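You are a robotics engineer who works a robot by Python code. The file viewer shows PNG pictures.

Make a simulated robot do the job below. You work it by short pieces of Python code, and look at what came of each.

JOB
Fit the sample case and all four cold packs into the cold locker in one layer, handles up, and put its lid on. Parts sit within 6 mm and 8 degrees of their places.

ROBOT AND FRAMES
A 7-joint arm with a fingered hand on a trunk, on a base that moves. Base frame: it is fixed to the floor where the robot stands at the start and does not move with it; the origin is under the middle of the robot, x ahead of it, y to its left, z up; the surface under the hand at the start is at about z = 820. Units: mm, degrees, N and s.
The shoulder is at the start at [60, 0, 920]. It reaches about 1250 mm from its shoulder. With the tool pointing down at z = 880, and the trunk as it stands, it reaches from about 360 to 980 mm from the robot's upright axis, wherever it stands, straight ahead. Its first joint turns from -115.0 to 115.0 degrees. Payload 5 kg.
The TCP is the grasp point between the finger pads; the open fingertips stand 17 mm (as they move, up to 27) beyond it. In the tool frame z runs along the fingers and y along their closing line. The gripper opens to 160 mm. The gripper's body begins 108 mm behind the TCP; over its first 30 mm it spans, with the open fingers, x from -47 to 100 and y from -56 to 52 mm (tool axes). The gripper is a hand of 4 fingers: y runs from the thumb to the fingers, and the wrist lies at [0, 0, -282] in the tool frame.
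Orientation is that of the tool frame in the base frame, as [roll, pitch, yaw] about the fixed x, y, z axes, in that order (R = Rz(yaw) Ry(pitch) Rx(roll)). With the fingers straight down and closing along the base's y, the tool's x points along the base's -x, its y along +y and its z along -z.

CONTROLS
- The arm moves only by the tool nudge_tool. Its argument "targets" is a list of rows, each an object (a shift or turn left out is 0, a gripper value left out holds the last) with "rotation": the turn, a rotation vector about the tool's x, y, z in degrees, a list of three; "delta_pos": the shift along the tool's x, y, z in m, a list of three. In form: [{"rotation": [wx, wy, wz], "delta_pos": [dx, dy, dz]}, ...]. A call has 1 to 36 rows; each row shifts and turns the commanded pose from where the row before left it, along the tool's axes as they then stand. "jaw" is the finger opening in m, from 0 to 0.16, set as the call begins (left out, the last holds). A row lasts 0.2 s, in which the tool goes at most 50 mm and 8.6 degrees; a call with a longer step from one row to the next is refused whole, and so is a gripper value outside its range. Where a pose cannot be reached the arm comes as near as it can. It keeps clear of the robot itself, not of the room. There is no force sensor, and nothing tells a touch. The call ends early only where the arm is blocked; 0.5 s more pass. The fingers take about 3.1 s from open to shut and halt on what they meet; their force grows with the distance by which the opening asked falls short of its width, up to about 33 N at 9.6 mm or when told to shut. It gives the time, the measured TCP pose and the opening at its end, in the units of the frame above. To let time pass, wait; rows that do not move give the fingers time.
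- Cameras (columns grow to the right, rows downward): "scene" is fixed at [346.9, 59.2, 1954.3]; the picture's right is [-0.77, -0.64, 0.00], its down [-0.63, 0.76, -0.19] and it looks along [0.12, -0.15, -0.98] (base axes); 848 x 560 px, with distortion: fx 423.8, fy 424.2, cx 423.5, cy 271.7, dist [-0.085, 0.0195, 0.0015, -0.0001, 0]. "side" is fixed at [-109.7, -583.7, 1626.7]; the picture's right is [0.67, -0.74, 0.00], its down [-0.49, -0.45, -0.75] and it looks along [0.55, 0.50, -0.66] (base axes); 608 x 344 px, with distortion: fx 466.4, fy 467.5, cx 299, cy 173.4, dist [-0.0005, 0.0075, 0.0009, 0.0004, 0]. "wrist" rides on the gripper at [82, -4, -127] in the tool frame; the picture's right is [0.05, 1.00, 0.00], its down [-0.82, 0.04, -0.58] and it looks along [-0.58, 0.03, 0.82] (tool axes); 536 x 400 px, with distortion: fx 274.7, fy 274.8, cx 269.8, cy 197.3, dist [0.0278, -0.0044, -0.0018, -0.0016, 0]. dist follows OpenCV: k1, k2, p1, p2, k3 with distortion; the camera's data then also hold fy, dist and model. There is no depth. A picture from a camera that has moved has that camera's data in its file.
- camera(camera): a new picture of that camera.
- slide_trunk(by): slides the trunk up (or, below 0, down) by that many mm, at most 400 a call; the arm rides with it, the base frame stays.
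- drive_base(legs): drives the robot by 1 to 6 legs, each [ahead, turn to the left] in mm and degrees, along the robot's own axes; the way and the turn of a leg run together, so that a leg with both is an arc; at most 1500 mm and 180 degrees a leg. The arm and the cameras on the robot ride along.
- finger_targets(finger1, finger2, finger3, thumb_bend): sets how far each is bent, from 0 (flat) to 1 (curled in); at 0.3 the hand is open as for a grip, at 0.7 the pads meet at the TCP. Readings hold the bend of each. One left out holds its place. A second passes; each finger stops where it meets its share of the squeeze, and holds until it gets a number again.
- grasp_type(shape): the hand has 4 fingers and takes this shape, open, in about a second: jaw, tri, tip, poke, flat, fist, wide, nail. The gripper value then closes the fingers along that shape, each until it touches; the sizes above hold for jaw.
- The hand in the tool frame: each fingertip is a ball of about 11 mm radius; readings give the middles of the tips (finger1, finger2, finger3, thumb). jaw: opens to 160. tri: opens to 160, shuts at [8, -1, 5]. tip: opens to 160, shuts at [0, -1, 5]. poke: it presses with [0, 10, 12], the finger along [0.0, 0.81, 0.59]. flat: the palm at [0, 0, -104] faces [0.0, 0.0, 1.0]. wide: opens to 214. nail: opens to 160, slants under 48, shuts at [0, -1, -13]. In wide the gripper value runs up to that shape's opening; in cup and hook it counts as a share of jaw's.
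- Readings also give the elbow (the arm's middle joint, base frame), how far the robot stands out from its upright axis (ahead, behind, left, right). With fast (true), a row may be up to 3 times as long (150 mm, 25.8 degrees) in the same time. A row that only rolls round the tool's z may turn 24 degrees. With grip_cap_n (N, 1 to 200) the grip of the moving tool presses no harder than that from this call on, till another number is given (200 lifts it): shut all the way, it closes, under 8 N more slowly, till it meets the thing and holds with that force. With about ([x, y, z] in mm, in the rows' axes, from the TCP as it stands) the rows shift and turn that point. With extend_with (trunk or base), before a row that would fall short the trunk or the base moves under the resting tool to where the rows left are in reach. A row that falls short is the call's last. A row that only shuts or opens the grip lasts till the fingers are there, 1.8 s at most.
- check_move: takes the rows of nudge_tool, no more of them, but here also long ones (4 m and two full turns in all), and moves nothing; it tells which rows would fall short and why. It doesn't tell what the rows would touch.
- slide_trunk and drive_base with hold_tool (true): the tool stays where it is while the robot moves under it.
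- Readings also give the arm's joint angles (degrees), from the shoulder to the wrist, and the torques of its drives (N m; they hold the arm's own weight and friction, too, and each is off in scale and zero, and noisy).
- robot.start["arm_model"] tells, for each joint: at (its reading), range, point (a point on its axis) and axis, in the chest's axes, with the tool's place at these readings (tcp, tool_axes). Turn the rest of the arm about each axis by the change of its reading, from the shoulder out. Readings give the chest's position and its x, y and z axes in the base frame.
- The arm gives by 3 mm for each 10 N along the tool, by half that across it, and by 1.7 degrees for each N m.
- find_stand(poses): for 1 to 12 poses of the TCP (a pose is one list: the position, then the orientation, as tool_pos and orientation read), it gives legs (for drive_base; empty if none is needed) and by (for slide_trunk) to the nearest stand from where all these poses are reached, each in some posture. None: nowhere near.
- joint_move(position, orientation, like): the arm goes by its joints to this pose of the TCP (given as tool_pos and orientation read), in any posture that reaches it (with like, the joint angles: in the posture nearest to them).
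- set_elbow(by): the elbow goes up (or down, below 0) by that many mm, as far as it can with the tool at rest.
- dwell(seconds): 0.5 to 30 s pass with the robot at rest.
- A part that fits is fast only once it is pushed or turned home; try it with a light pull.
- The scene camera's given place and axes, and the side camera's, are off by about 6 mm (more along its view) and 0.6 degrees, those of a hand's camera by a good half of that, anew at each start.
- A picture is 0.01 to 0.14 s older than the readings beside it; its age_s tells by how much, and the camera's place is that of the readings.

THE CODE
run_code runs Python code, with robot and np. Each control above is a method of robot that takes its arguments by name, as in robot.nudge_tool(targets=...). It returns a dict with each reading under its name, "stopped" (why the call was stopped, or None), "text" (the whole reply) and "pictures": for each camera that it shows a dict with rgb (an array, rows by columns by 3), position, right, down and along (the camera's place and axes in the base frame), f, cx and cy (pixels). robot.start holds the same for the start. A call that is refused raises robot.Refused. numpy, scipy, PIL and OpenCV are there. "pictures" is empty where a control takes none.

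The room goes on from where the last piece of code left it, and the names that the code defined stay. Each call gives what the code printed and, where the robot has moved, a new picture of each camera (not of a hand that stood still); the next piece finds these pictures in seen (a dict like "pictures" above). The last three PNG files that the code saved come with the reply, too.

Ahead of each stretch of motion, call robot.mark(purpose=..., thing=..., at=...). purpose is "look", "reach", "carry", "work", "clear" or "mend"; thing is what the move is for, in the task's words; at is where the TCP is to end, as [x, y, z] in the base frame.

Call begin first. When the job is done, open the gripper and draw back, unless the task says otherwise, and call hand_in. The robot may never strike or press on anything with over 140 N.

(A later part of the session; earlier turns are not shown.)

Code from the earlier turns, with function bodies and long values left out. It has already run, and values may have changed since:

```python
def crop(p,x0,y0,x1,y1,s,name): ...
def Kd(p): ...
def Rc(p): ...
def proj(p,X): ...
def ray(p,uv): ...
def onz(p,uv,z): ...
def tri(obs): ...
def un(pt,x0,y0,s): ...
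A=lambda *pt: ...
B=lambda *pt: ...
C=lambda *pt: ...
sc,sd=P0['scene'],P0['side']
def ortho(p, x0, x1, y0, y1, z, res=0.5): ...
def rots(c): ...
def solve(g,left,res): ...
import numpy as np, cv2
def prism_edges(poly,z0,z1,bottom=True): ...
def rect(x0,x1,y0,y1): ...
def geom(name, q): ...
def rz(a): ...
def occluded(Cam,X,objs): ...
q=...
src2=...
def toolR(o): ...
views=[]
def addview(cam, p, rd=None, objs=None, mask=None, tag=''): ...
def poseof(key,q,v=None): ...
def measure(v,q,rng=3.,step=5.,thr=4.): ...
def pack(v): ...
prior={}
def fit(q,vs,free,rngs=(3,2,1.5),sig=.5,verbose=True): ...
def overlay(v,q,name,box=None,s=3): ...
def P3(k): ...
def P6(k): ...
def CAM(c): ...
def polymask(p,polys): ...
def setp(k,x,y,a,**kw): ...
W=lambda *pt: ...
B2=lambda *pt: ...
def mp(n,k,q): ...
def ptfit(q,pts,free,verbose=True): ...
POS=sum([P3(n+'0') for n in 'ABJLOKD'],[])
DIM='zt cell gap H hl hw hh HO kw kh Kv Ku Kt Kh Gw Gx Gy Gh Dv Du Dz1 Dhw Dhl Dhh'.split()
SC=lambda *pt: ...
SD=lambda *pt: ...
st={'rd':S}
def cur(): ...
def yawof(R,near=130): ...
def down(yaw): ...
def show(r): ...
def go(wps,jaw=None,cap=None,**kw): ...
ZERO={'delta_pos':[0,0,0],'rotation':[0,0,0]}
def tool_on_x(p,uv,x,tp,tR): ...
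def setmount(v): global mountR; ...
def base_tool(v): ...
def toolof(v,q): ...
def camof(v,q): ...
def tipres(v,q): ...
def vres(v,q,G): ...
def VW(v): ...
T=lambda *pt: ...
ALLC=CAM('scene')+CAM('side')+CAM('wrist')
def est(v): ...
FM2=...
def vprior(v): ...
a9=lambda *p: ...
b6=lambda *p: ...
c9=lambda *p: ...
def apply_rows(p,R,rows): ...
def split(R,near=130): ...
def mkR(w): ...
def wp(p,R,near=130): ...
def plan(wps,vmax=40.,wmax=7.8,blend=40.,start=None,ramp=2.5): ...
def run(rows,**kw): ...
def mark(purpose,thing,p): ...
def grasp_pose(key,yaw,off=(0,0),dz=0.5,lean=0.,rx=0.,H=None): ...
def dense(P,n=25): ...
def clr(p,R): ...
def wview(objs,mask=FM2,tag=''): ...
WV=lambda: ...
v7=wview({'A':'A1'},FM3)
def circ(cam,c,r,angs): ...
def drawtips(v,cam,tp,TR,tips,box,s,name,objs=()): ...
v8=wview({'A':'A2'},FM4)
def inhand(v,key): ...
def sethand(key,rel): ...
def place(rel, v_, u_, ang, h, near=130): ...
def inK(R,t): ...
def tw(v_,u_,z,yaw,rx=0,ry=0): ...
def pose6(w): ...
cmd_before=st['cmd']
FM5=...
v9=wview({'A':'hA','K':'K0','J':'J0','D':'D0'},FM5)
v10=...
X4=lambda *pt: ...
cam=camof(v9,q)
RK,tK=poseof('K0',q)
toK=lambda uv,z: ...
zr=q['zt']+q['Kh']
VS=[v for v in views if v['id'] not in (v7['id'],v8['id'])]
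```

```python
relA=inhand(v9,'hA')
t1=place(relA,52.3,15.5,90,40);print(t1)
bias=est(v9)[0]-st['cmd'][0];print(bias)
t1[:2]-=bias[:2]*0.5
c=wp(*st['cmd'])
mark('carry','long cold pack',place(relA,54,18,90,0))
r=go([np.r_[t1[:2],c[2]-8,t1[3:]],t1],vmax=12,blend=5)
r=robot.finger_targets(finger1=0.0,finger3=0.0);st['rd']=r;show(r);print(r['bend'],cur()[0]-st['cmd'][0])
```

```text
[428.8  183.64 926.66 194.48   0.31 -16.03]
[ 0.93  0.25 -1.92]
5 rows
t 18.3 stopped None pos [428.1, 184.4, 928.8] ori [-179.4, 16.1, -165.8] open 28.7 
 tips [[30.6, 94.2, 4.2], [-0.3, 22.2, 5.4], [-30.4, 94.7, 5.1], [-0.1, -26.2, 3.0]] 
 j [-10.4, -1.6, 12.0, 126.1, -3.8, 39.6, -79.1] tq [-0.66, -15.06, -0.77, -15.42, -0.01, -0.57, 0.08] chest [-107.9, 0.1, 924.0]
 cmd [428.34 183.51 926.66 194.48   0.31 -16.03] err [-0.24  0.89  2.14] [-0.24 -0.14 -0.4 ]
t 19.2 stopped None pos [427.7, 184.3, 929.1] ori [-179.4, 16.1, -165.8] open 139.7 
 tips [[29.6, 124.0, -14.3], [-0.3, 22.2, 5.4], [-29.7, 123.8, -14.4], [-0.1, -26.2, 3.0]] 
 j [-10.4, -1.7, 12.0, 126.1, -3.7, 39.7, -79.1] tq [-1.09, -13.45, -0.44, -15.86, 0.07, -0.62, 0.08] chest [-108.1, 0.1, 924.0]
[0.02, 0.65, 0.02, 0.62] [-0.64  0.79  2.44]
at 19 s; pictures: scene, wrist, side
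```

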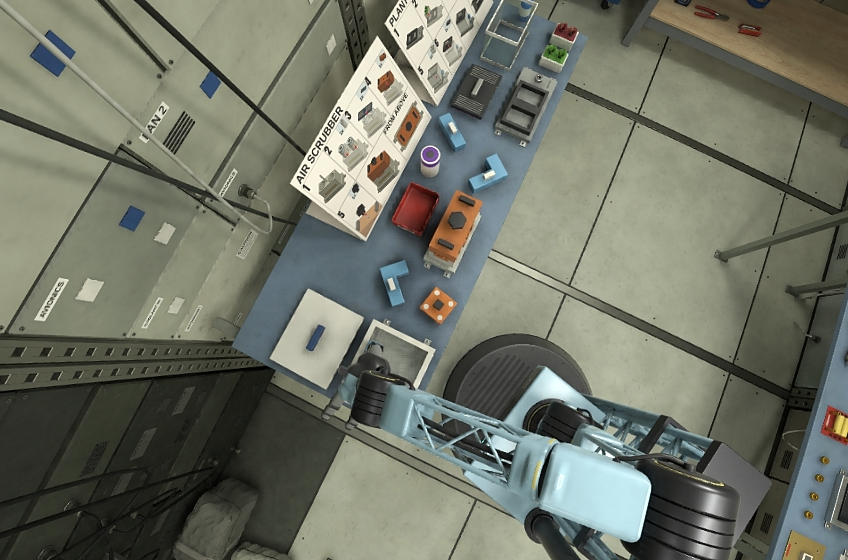

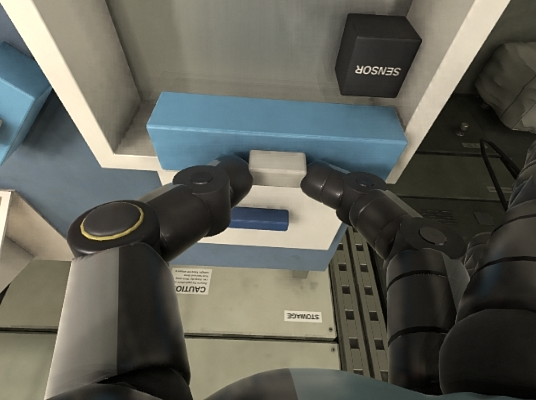

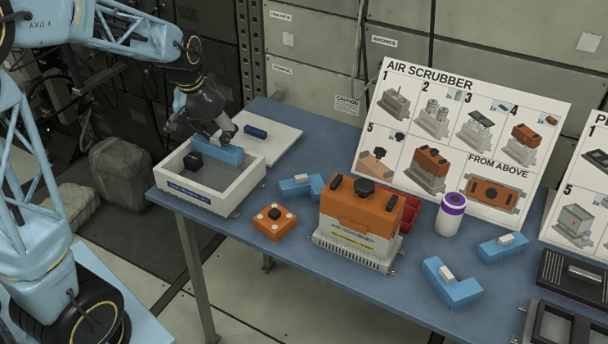

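```python
FM6=[[(0,400),(50,260),(62,235),(80,205),(135,198),(168,178),(175,163),(215,153),(240,153),(256,175),(250,200),(232,228),(175,265),(205,400)],[(298,180),(312,160),(340,160),(392,175),(470,220),(495,180),(536,130),(536,400),(380,400),(383,265),(335,215)],[(180,400),(260,362),(400,375),(400,400)]]
v11=wview({'A':'hA','K':'K0','J':'J0','D':'D0'},FM6);v11['use']=('bi','bg')
fit(q,[v11],VW(v11),rngs=(3,2))
VS.append(v11)
def gfit(extra=(),rngs=(2,1.5),verbose=True):
    keys=sorted({k for v in VS for k in v['objs'].values()})
    fr=sum([P6(k) if k[0]=='h' else P3(k) for k in keys],[])
    fit(q,VS,fr+list(extra)+ALLC+DIM+['Kf','rf','rt']+sum([VW(v) for v in VS if v['cam']=='wrist'],[]),rngs=rngs,verbose=verbose)
gfit()
overlay(v11,q,'a.png',(0,0,536,260),3)
print('pack in locker',inK(*poseof('hA',q,v11)),est(v11)[0],st['cmd'][0])
for v in VS:
    if v['cam']=='wrist': print(v['id'],est(v)[0]-v['tp'],est(v)[0]-v['tp_cam'])
```

```text
views [(11, 'wrist', 605, 0.13)]

views [(0, 'scene', 187, 0.06), (1, 'side', 241, 0.12), (2, 'wrist', 124, 0.08), (3, 'wrist', 89, 0.16), (4, 'scene', 151, 0.05), (5, 'wrist', 114, 0.24), (6, 'wrist', 136, 0.36), (9, 'wrist', 553, 0.13), (10, 'side', 232, 0.12), (11, 'wrist', 600, 0.11)]
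A0_x=699.78(0.7), A0_y=-1.50(0.6), A0_a=34.89(0.2), A1_x=743.65(0.8), A1_y=52.40(0.8), A1_a=34.76(0.1), B0_x=668.88(1.0), B0_y=-473.79(1.0), B0_a=-25.02(0.2), D0_x=579.52(1.0), D0_y=207.08(0.6), D0_a=12.25(0.2), J0_x=514.59(0.7), J0_y=-24.21(0.5), J0_a=148.47(0.2), K0_x=381.31(0.9), K0_y=155.14(0.6), K0_a=13.45(0.1), L0_x=502.65(0.9), L0_y=-425.39(1.0), L0_a=64.72(0.3), O0_x=386.70(0.8), O0_y=-59.53(0.7), O0_a=0.92(0.8), hA_x=14.87(0.6), hA_y=1.02(0.4), hA_a=-91.01(0.1), hA_z=-51.23(1.1), hA_rx=15.68(0.2), hA_ry=-0.00(0.1), scene_t0=2.70(2.6), scene_t1=-1.00(2.6), scene_t2=2.04(2.0), scene_r0=-0.39(0.1), scene_r1=0.25(0.1), scene_r2=0.31(0.1), side_t0=-0.75(2.2), side_t1=-1.72(1.5), side_t2=-0.11(2.2), side_r0=-0.21(0.1), side_r1=0.08(0.1), side_r2=-0.49(0.1), wrist_t0=-3.67(0.5), wrist_t1=1.44(0.5), wrist_t2=2.32(1.2), wrist_r0=0.13(0.1), wrist_r1=-0.55(0.1), wrist_r2=0.11(0.1), zt=819.62(1.1), cell=35.86(0.1), gap=1.79(0.1), H=32.40(0.2), hl=30.89(0.1), hw=13.81(0.1), hh=17.22(0.1), HO=32.03(0.8), kw=21.08(0.6), kh=17.73(0.9), Kv=145.14(0.3), Ku=181.27(0.4), Kt=13.75(0.0), Kh=73.14(0.4), Gw=34.65(0.1), Gx=17.91(0.2), Gy=72.19(0.2), Gh=48.27(0.5), Dv=171.76(0.8), Du=208.30(0.5), Dz1=16.91(0.4), Dhw=18.68(0.3), Dhl=69.35(0.6), Dhh=20.52(0.3), Kf=14.38(0.4), rf=10.92(0.4), rt=12.97(0.4)
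pack in locker [52.79 16.11 40.97 89.71 -0.52  0.19] [428.53 184.5  928.3 ] [428.34 183.51 926.66]
2 [0.76 0.11 0.93] [-0.69 -0.02  0.23]
3 [-0.93  0.45  0.23] [ 0.37 -0.18 -0.18]
5 [-0.57  0.61 -0.3 ] [0.4  0.26 0.4 ]
6 [-0.59 -0.77  0.15] [ 0.75 -0.09  0.09]
9 [-0.68 -0.31  0.88] [ 0.19  0.05 -0.47]
11 [ 0.83  0.2  -0.8 ] [ 0.2  -0.24 -1.17]
at 19 s; pictures: a.png
```

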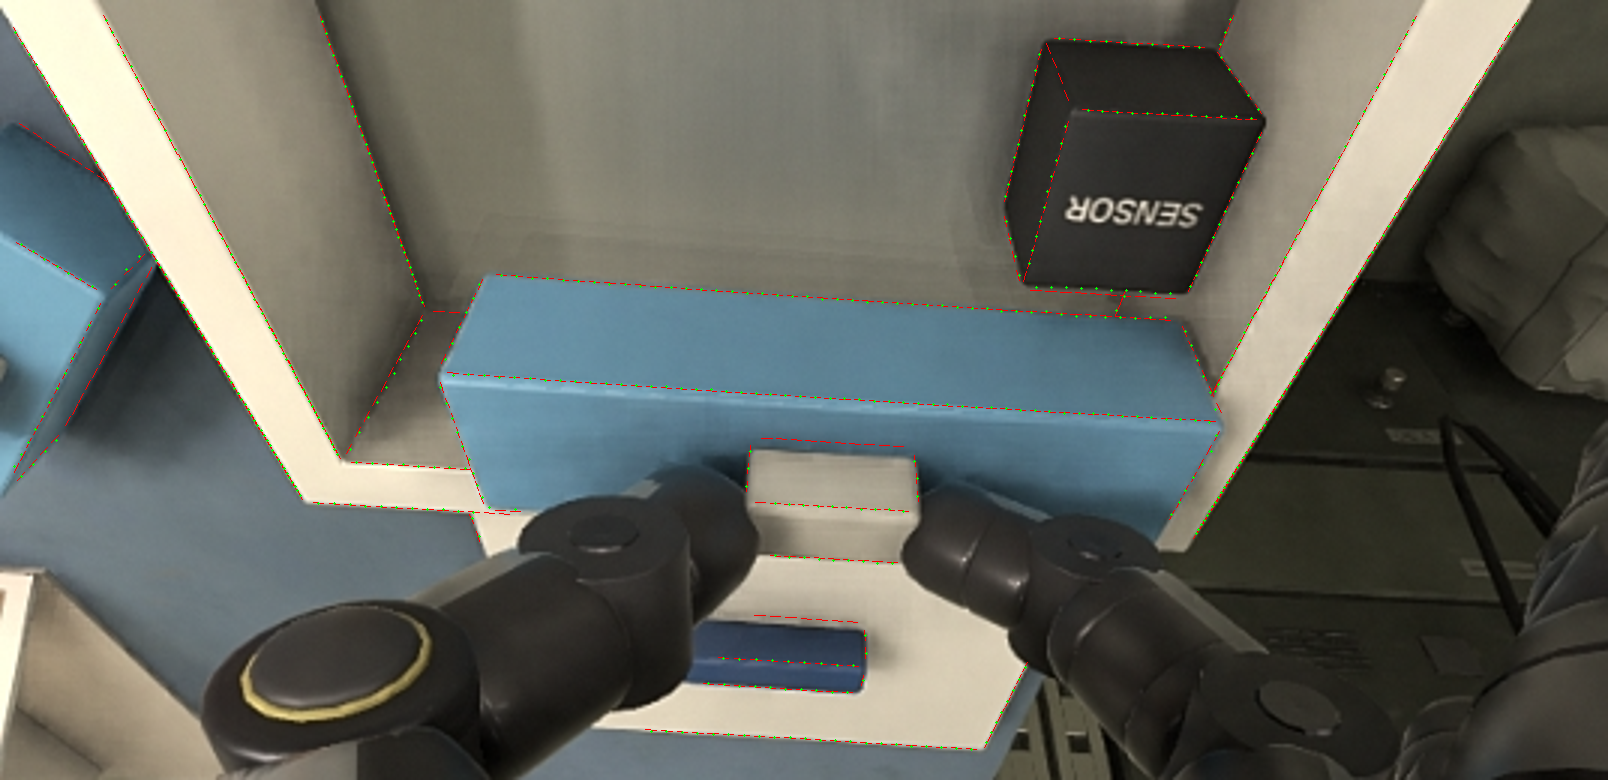

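```python
def corr_target(v,key,v_,u_,ang,h,keepyaw=True):
    # command that moves the held piece from where view v shows it to the given place
    rel=inhand(v,key);w=place(rel,v_,u_,ang,h);tp,TR=est(v);cp,cR=v['cmd']
    return wp(cp+(w[:3]-tp),mkR(w)@TR.T@cR)
t2=corr_target(v11,'hA',54.2,18.3,90,-0.7);c=wp(*st['cmd']);print(c,t2)
r=go([np.r_[t2[:2],c[2]-3,t2[3:]],t2],vmax=9,blend=2)
```

```text
[428.34 183.51 926.66 194.48   0.31 -16.03] [429.71 185.91 884.99 194.75   0.11 -15.51]
7 rows
t 20.9 stopped None pos [431.0, 186.0, 888.2] ori [-179.9, 16.0, -165.4] open 133.8 
 tips [[29.8, 118.2, -8.9], [-0.3, 22.2, 5.4], [-30.1, 126.2, -15.8], [-0.1, -26.2, 3.0]] 
 j [-10.5, 1.5, 12.0, 128.5, -4.4, 34.3, -78.7] tq [-1.16, -15.16, -0.13, -14.41, 0.03, -0.67, 0.1] chest [-108.2, -0.0, 924.1]
 cmd [429.71 185.91 884.99 194.75   0.11 -15.51] err [1.29 0.09 3.21] [ 0.13 -0.47 -0.16]
at 21 s; pictures: scene, wrist, side
```

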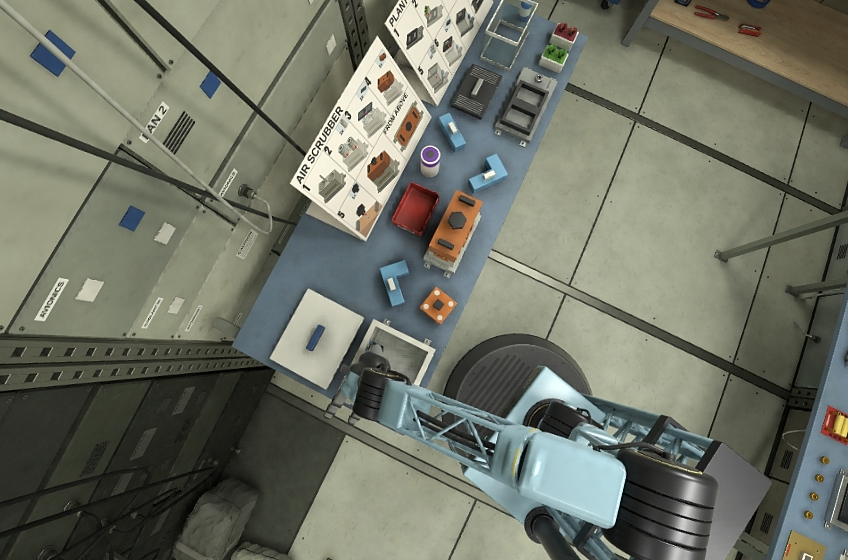

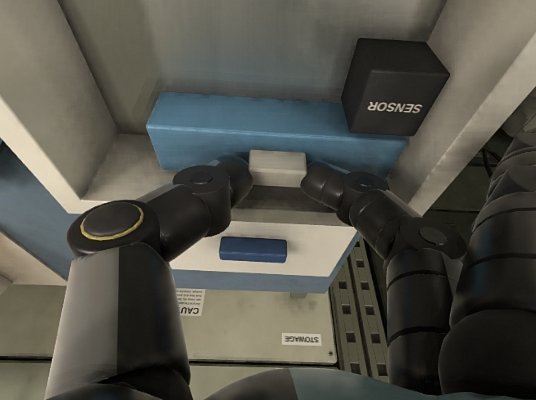

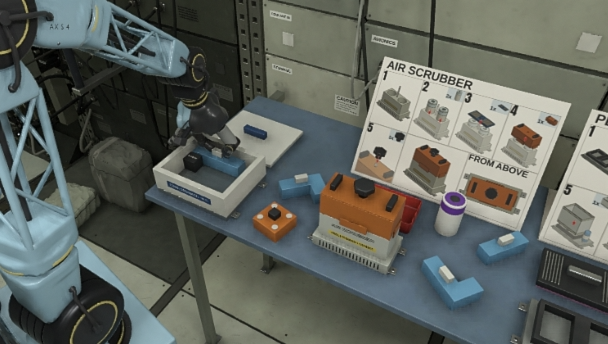

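```python
v12=wview({'A':'hA','K':'K0','D':'D0'},FM6);v12['use']=('bi','bg')
fit(q,[v12],VW(v12),rngs=(3,2));VS.append(v12)
gfit(verbose=False)
print({k:round(q[k],2) for k in DIM+['Kf']+P3('K0')})
overlay(v12,q,'a.png',(0,0,536,300),3)
print('pack in locker',inK(*poseof('hA',q,v12)),est(v12)[0],st['cmd'][0], st['rd']['bend'])
crop(seen['side'],140,60,300,230,7,'b.png')
```

```text
views [(12, 'wrist', 618, 0.15)]

{'zt': np.float64(820.01), 'cell': np.float64(35.87), 'gap': np.float64(1.85), 'H': np.float64(32.36), 'hl': np.float64(30.9), 'hw': np.float64(13.66), 'hh': np.float64(17.19), 'HO': np.float64(31.9), 'kw': np.float64(21.07), 'kh': np.float64(17.71), 'Kv': np.float64(145.07), 'Ku': np.float64(181.21), 'Kt': np.float64(13.76), 'Kh': np.float64(72.99), 'Gw': np.float64(34.62), 'Gx': np.float64(17.91), 'Gy': np.float64(72.24), 'Gh': np.float64(47.84), 'Dv': np.float64(172.27), 'Du': np.float64(207.9), 'Dz1': np.float64(16.92), 'Dhw': np.float64(19.06), 'Dhl': np.float64(68.81), 'Dhh': np.float64(20.59), 'Kf': np.float64(14.23), 'K0_x': np.float64(381.12), 'K0_y': np.float64(154.95), 'K0_a': np.float64(13.49)}
pack in locker [54.9  17.69  0.58 90.13 -0.32 -0.23] [430.61 186.19 887.85] [429.71 185.91 884.99] [0.06, 0.65, 0.0, 0.62]
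at 21 s; pictures: a.png, b.png
```

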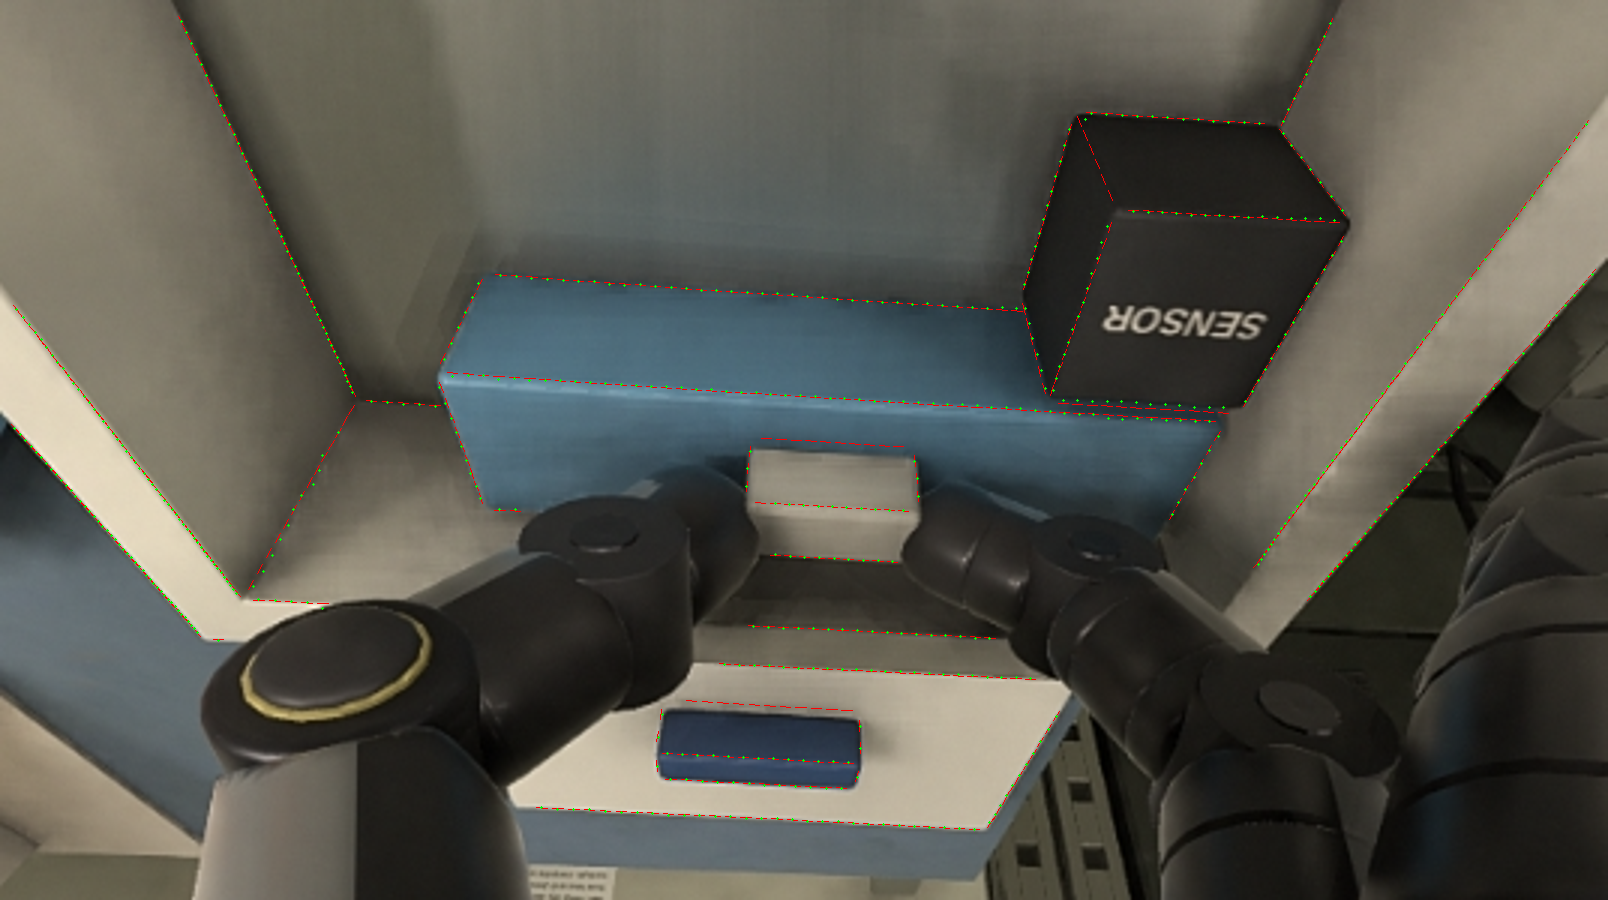

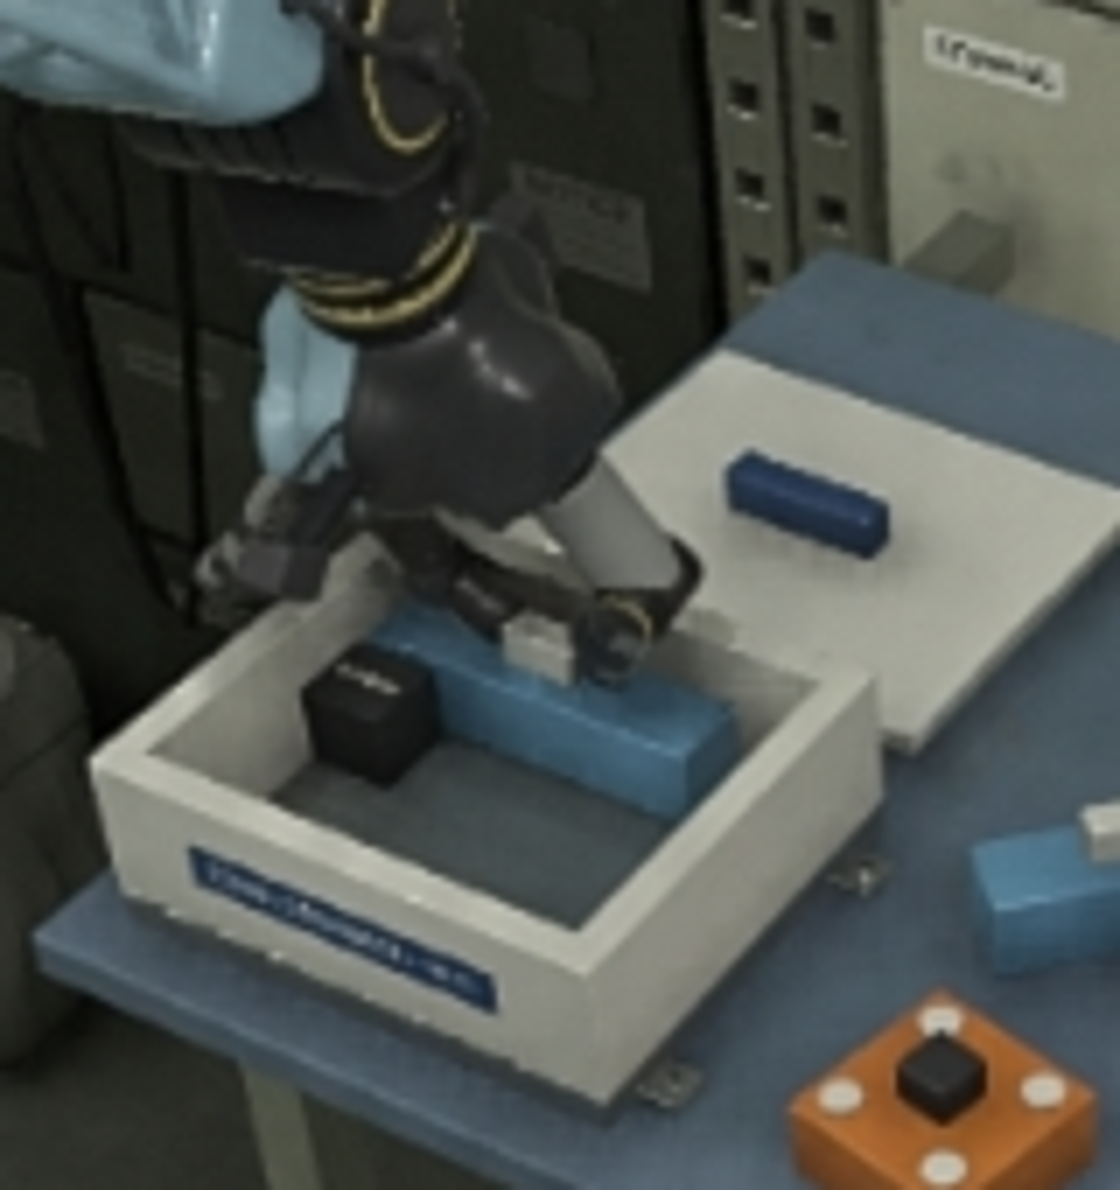

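```python
RK,tK=poseof('K0',q);c=wp(*st['cmd'])
c[:3]+=RK@np.array([0,1.5,1.3])
mark('carry','long cold pack',c)
r=go([c],vmax=6)
mark('clear','long cold pack',c+np.array([0,0,75,0,0,0]))
r=robot.finger_targets(finger2=0.615,thumb_bend=0.60);st['rd']=r;show(r);print(r['bend'])
```

```text
1 rows
t 21.3 stopped None pos [429.9, 189.1, 887.7] ori [-179.8, 16.0, -165.3] open 133.9 
 tips [[29.8, 118.2, -8.9], [-0.3, 22.2, 5.4], [-30.1, 126.2, -15.8], [-0.1, -26.2, 3.0]] 
 j [-10.6, 1.5, 12.1, 128.4, -4.6, 34.4, -78.4] tq [-1.2, -15.26, -0.06, -15.16, -0.02, -0.84, 0.11] chest [-108.1, 0.1, 924.0]
 cmd [429.36 187.37 886.29 194.75   0.11 -15.51] err [0.54 1.73 1.41] [ 0.04 -0.49 -0.09]
t 22.5 stopped None pos [430.2, 189.1, 888.2] ori [-179.9, 16.0, -165.4] open 139.7 
 tips [[29.8, 118.2, -8.9], [0.0, 29.0, 5.9], [-30.1, 126.2, -15.8], [0.8, -32.9, 4.5]] 
 j [-10.6, 1.5, 12.1, 128.4, -4.5, 34.4, -78.6] tq [-1.08, -14.54, -0.37, -13.74, 0.05, -0.47, 0.05] chest [-108.1, 0.1, 924.0]
[0.06, 0.61, 0.0, 0.59]
at 23 s; pictures: scene, wrist, side
```

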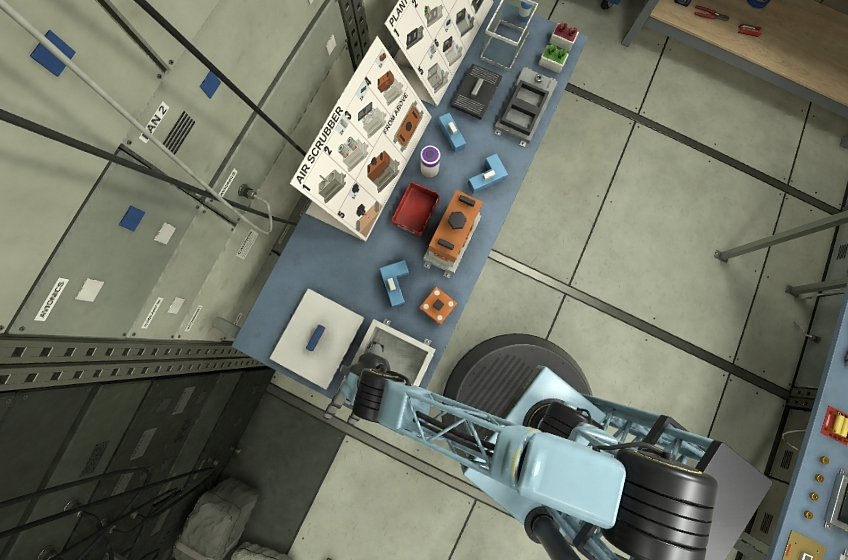

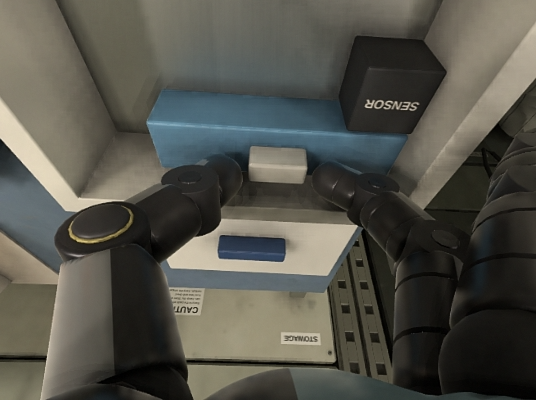

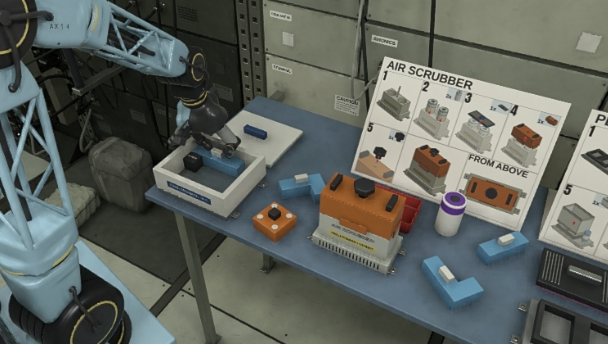

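```python
FM7=[[(0,400),(45,260),(53,235),(70,205),(125,198),(158,178),(165,163),(205,150),(235,153),(247,175),(237,200),(222,228),(165,265),(200,400)],[(306,180),(322,158),(350,160),(400,175),(478,225),(490,170),(536,125),(536,400),(388,400),(392,265),(345,215)],[(180,400),(260,362),(400,375),(400,400)]]
def setK(key,v_,u_,ang):
    RK,tK=poseof('K0',q);t=tK+RK@np.array([v_,u_,0]);setp(key,t[0],t[1],q['K0_a']+ang)
setK('pA',54.9,19.5,90)
v13=wview({'A':'pA','K':'K0','D':'D0'},FM7);v13['use']=('bi','bg','b')
fit(q,[v13],VW(v13)+P6('pA'),rngs=(4,2,1.5));print(inK(*poseof('pA',q)))
for k in ('z','rx','ry'): q['pA_'+k]=0
VS.append(v13);gfit(verbose=False)
print({k:round(float(q[k]),2) for k in DIM+['Kf']+P3('K0')+P3('J0')});print('A',inK(*poseof('pA',q)),est(v13)[0])
overlay(v13,q,'a.png',(40,20,500,280),3)
tp,TR=est(v13);cam=camof(v13,q)
for x in (12,14): print(tool_on_x(cam,[(378,182),(446,239)],x,tp,TR),tool_on_x(cam,[(398,188),(358,180)],x-1,tp,TR))
print(tool_on_x(cam,[(188,177),(100,221),(161,179)],15,tp,TR))
crop(seen['wrist'],290,140,490,280,7,'b.png')
```

```text
views [(13, 'wrist', 624, 0.14)]
pA_x=429.43(0.2), pA_y=186.13(0.1), pA_a=103.68(0.2), pA_z=-0.04(0.2), pA_rx=2.39(0.2), pA_ry=0.11(0.2)
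[54.25 19.05 -0.04 90.19  2.39  0.11]
{'zt': 820.95, 'cell': 35.94, 'gap': 1.79, 'H': 31.71, 'hl': 31.01, 'hw': 13.95, 'hh': 17.2, 'HO': 31.23, 'kw': 21.09, 'kh': 17.66, 'Kv': 145.08, 'Ku': 181.11, 'Kt': 13.76, 'Kh': 72.28, 'Gw': 34.7, 'Gx': 18.05, 'Gy': 72.22, 'Gh': 47.08, 'Dv': 172.62, 'Du': 207.57, 'Dz1': 16.21, 'Dhw': 19.18, 'Dhl': 68.52, 'Dhh': 20.62, 'Kf': 13.57, 'K0_x': 380.44, 'K0_y': 154.87, 'K0_a': 13.53, 'J0_x': 513.86, 'J0_y': -24.15, 'J0_a': 148.56}
A [54.28 19.21  0.   90.36  0.    0.  ] [430.72 188.06 888.55]
[[ 12.    46.9  -14.07]
 [ 12.    59.64 -52.57]] [[ 11.    55.73 -17.17]
 [ 11.    38.17 -11.27]]
[[ 14.    45.29 -17.39]
 [ 14.    57.66 -54.77]] [[ 13.    53.88 -20.36]
 [ 13.    36.83 -14.63]]
[[ 15.   -41.91 -21.73]
 [ 15.   -64.24 -53.37]
 [ 15.   -52.87 -24.39]]
at 23 s; pictures: a.png, b.png
```

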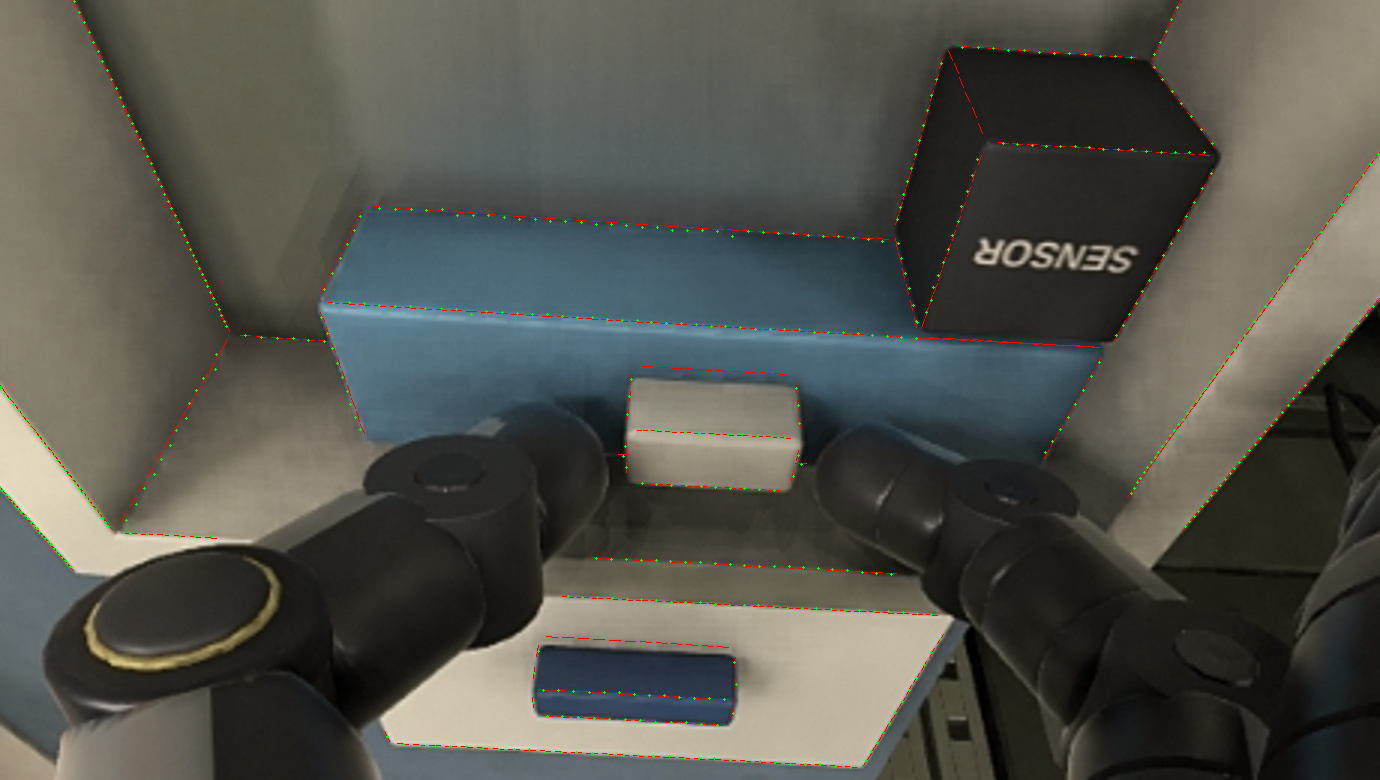

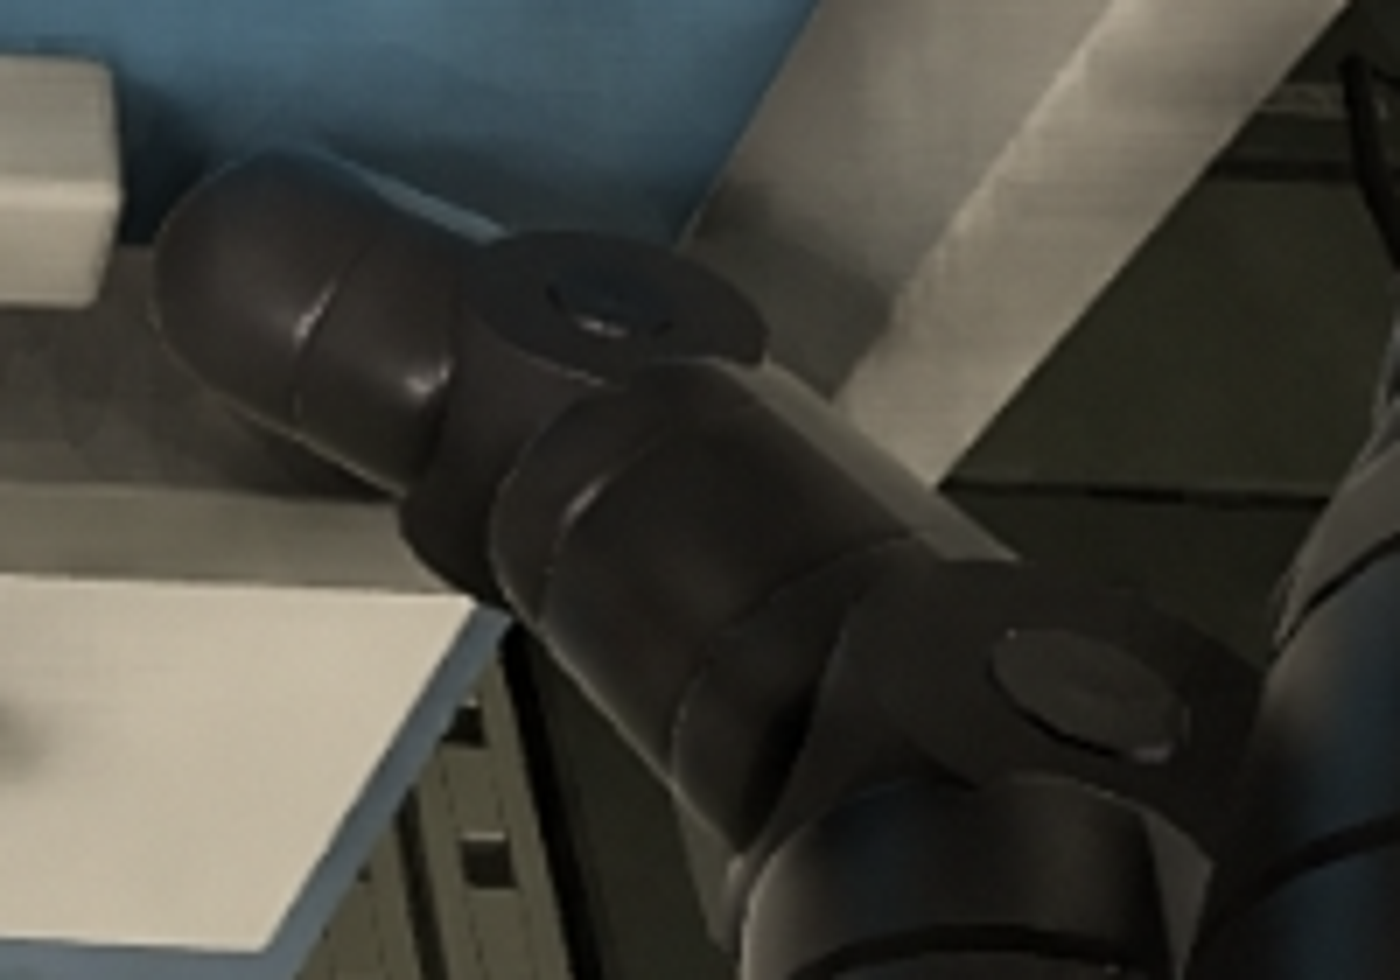

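```python
def grasp_pose(key,yaw,off=(0,0),z=873.,lean=0.,rx=0.):
    R,t=poseof(key,q); TR=mkR([0,0,0,yaw,rx,lean])
    p=t+R@np.array([off[0],off[1],0])-TR@np.array([0,-1.,5]);p[2]=z
    return np.r_[p,yaw,rx,lean]
c=wp(*st['cmd'])
g=grasp_pose('J0',q['J0_a']-90,off=(0,2.0));hv=g.copy();hv[2]=900
up=c.copy();up[2]=925
wps=[np.r_[c[:2]+(RK@np.array([-2,0,0]))[:2],938,c[3:]],np.r_[g[0]-8,g[1]+18,935,g[3]+6,0,0],hv]
rows=plan(wps,blend=[14,22],vmax=30)
ck=robot.check_move(targets=rows)['text'];print(len(rows),ck)
if ck.startswith('every'):
    mark('clear','long cold pack',wps[0]);r=run(rows[:3])if False else None
    mark('reach','L-shaped cold pack',g);r=run(rows,jaw=0.043)
```

```text
21 every row is in reach
fingertips at the last pose, as now bent (base frame): [[630.0, -63.0, 911.0], [538.0, -41.0, 895.0], [605.0, -118.0, 918.0], [486.0, -9.0, 897.0]]
t 27.3 stopped None pos [513.1, -26.3, 900.4] ori [180.0, -0.1, 58.2] open 44.3 
 tips [[30.7, 121.8, -12.6], [0.1, 31.3, 5.7], [-30.1, 124.7, -15.2], [0.0, -35.1, 4.6]] 
 j [-0.7, 13.1, -4.1, 110.5, 1.2, 56.5, 28.0] tq [-1.47, -22.36, -0.46, -14.54, -0.09, -0.2, -0.03] chest [-108.1, -0.0, 924.0]
 cmd [513.67 -26.38 900.    58.56   0.    -0.  ] err [-0.57  0.08  0.4 ] [ 0.09 -0.05 -0.36]
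at 27 s; pictures: scene, wrist, side
```

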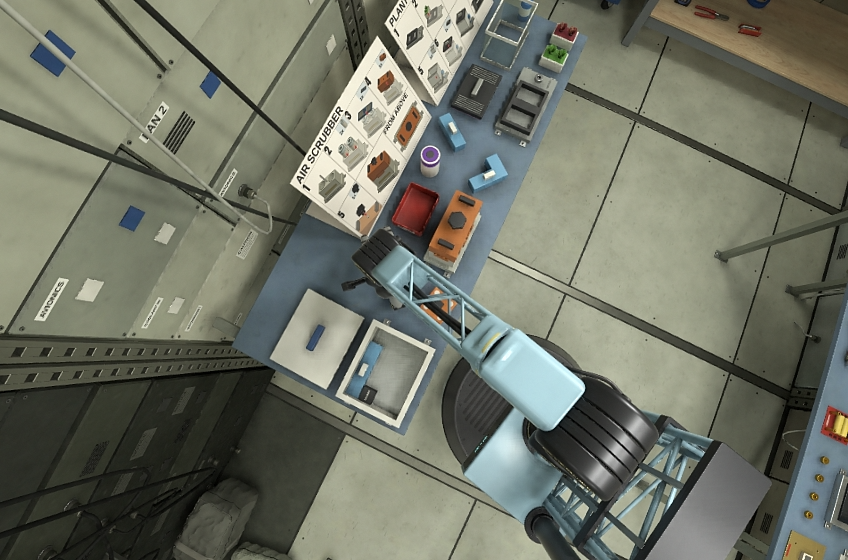

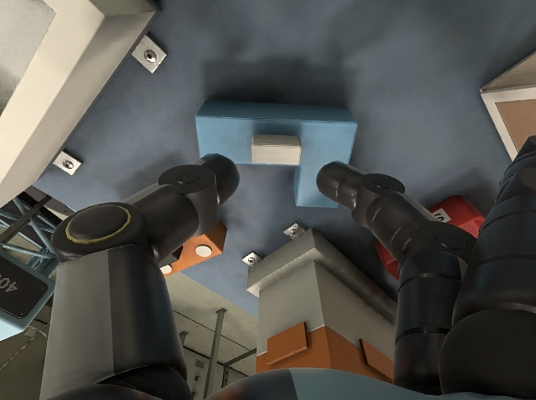

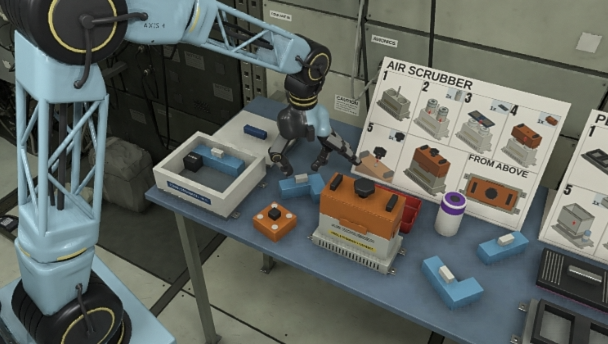

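```python
v14=wview({'J':'J0','K':'K0'},FM2)
v15=addview('side',seen['side'],st['rd'],{'A':'pA','K':'K0','D':'D0','O':'O0','B':'B0','L':'L0'},polymask(sd,[[(262,100),(345,100),(345,178),(262,178)],[(318,200),(335,168),(408,190),(400,270),(310,240)]]))
v16=addview('scene',seen['scene'],st['rd'],{'A':'pA','K':'K0','D':'D0','B':'B0','L':'L0'})
fit(q,[v14],VW(v14),rngs=(4,2));VS+=[v14,v15,v16];gfit(verbose=False)
def rep(keys): print({k:round(float(q[k]),2) for k in keys})
rep(DIM+['Kf']+P3('K0')+P3('J0')+CAM('wrist'));print('A',inK(*poseof('pA',q)),est(v14)[0],v14['tp'],v14['tp_cam'])
def tipsin(v,key):
    R,t=poseof(key,q,v);tp,TR=est(v);return ((tp+np.array(v['tips'])@TR.T-t)@R)[[1,3]]
print(tipsin(v14,'J0'))
overlay(v14,q,'a.png',(0,0,400,240),4)
```

```text
views [(14, 'wrist', 153, 0.2)]

{'zt': 821.19, 'cell': 35.94, 'gap': 1.76, 'H': 31.63, 'hl': 30.98, 'hw': 13.92, 'hh': 17.19, 'HO': 31.24, 'kw': 21.08, 'kh': 17.64, 'Kv': 145.02, 'Ku': 180.95, 'Kt': 13.73, 'Kh': 72.38, 'Gw': 34.66, 'Gx': 18.07, 'Gy': 72.15, 'Gh': 47.2, 'Dv': 172.46, 'Du': 207.6, 'Dz1': 16.17, 'Dhw': 19.17, 'Dhl': 68.53, 'Dhh': 20.59, 'Kf': 13.72, 'K0_x': 379.96, 'K0_y': 154.95, 'K0_a': 13.54, 'J0_x': 513.57, 'J0_y': -24.1, 'J0_a': 148.65, 'wrist_t0': -3.84, 'wrist_t1': 1.22, 'wrist_t2': 0.9, 'wrist_r0': 0.06, 'wrist_r1': -0.51, 'wrist_r2': 0.05}
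A [54.32 19.18  0.   90.36  0.    0.  ] [513.58 -26.46 901.16] [513.1 -26.3 900.4] [513.5  -26.43 901.92]
[[-32.54   2.17  74.26]
 [ 33.86   1.72  75.39]]
at 27 s; pictures: a.png
```

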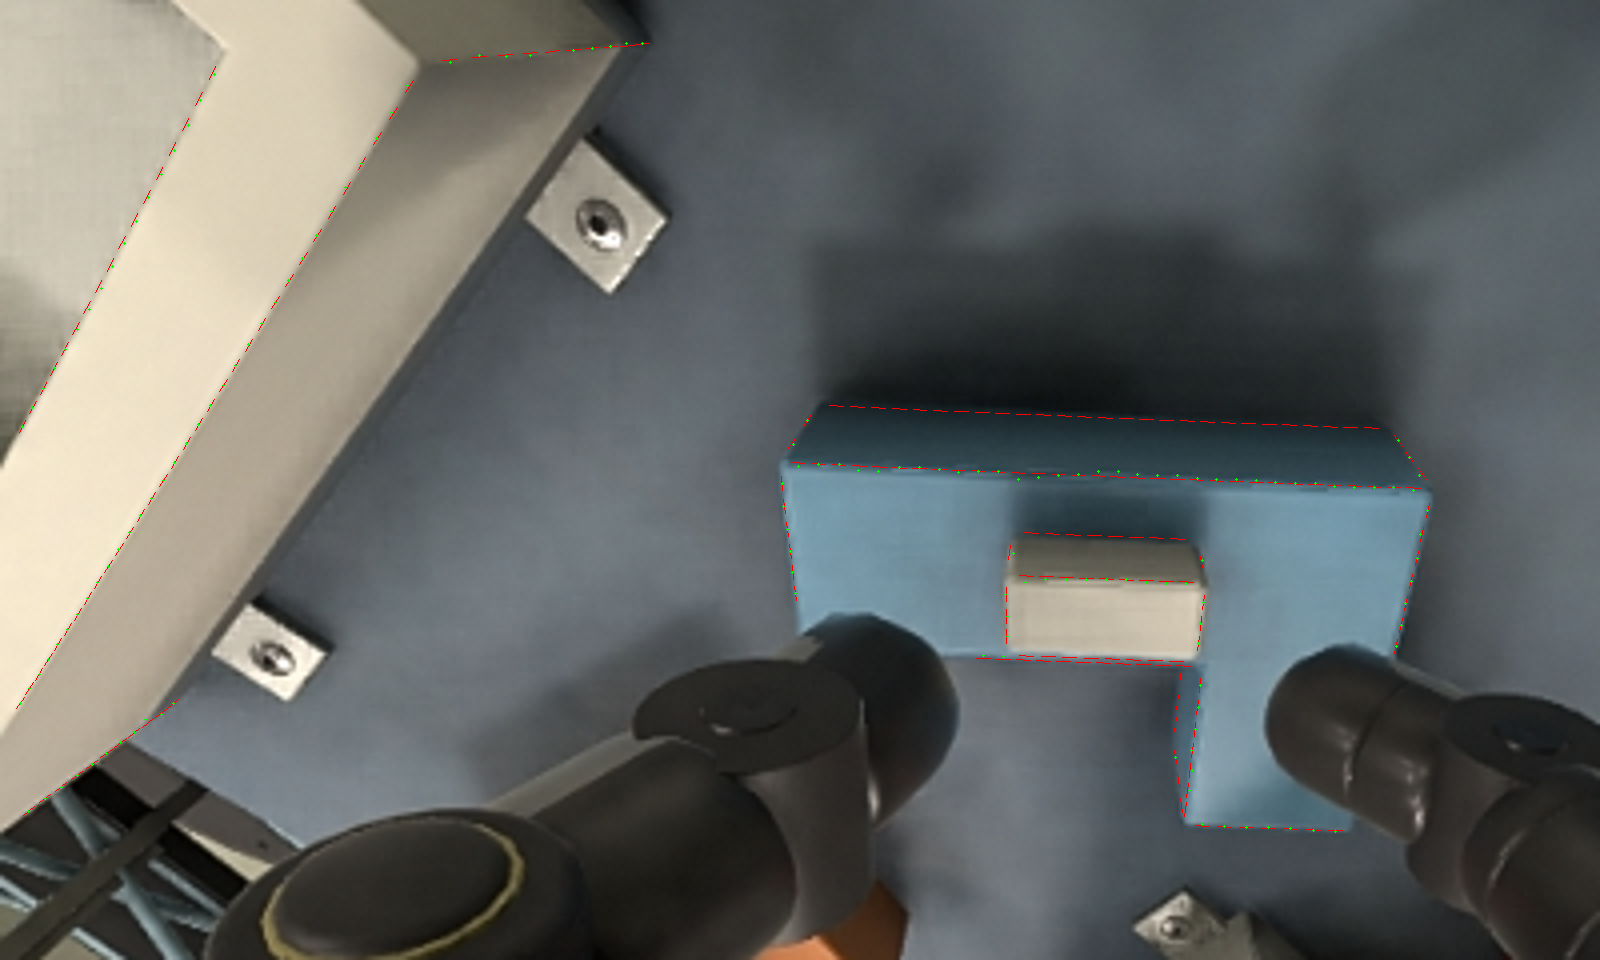

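```python
g=grasp_pose('J0',q['J0_a']-90+0.3,off=(0,2.0),z=871.6);print(g)
mark('reach','L-shaped cold pack',g)
r=go([g],vmax=12)
```

```text
[513.38 -26.32 871.6   58.95   0.     0.  ]
4 rows
t 28.4 stopped None pos [513.0, -26.9, 873.8] ori [-179.9, 0.0, 58.8] open 44.6 
 tips [[30.7, 121.8, -12.6], [0.1, 31.3, 5.7], [-30.1, 124.7, -15.2], [0.0, -35.1, 4.6]] 
 j [-0.5, 14.7, -4.0, 112.1, 1.3, 53.2, 27.3] tq [-1.23, -23.05, -0.37, -13.49, -0.16, -0.15, -0.04] chest [-108.0, -0.0, 924.0]
 cmd [513.38 -26.32 871.6   58.95  -0.    -0.  ] err [-0.38 -0.58  2.2 ] [ 0.05  0.09 -0.15]
at 28 s; pictures: scene, wrist, side
```

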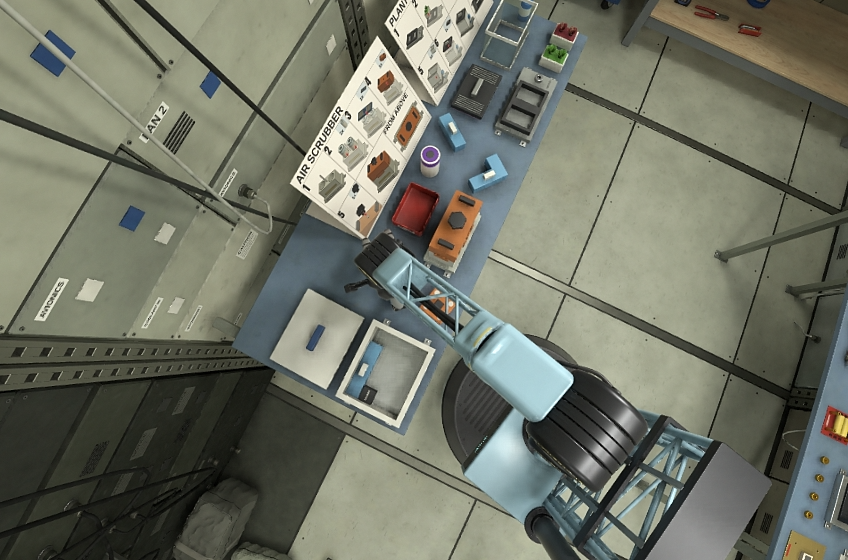

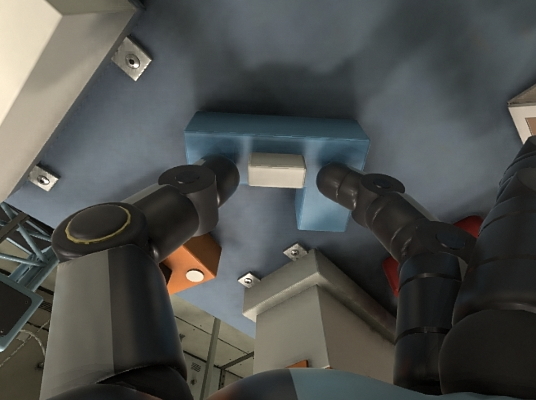

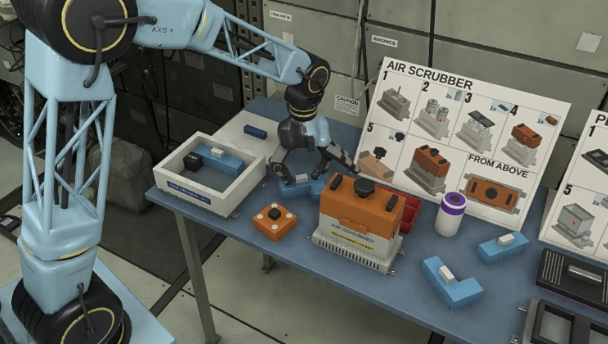

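```python
v17=wview({'J':'J0','K':'K0'},FM2);fit(q,[v17],VW(v17),rngs=(3,2));print(tipsin(v17,'J0'),est(v17)[0]);VS.append(v17)
r=run([ZERO,ZERO,ZERO],jaw=0.021,grip_cap_n=30);print(r['bend'])
```

```text
views [(17, 'wrist', 136, 0.32)]

[[-32.76   2.29  45.86]
 [ 33.64   2.46  47.06]] [513.56 -26.93 872.79]
t 30.1 stopped None pos [512.9, -26.8, 873.5] ori [-179.9, 0.0, 58.8] open 30.4 
 tips [[30.1, 100.8, 1.7], [0.5, 22.4, 4.9], [-30.3, 99.6, 2.1], [0.6, -25.6, 2.6]] 
 j [-0.5, 14.7, -4.0, 112.2, 1.3, 53.2, 27.2] tq [-0.68, -23.09, -1.04, -14.72, 0.02, -0.12, 0.03] chest [-108.1, -0.0, 924.0]
 cmd [513.38 -26.32 871.6   58.95  -0.    -0.  ] err [-0.48 -0.48  1.9 ] [ 0.05  0.09 -0.15]
[0.21, 0.65, 0.22, 0.62]
at 30 s; pictures: scene, wrist, side
```

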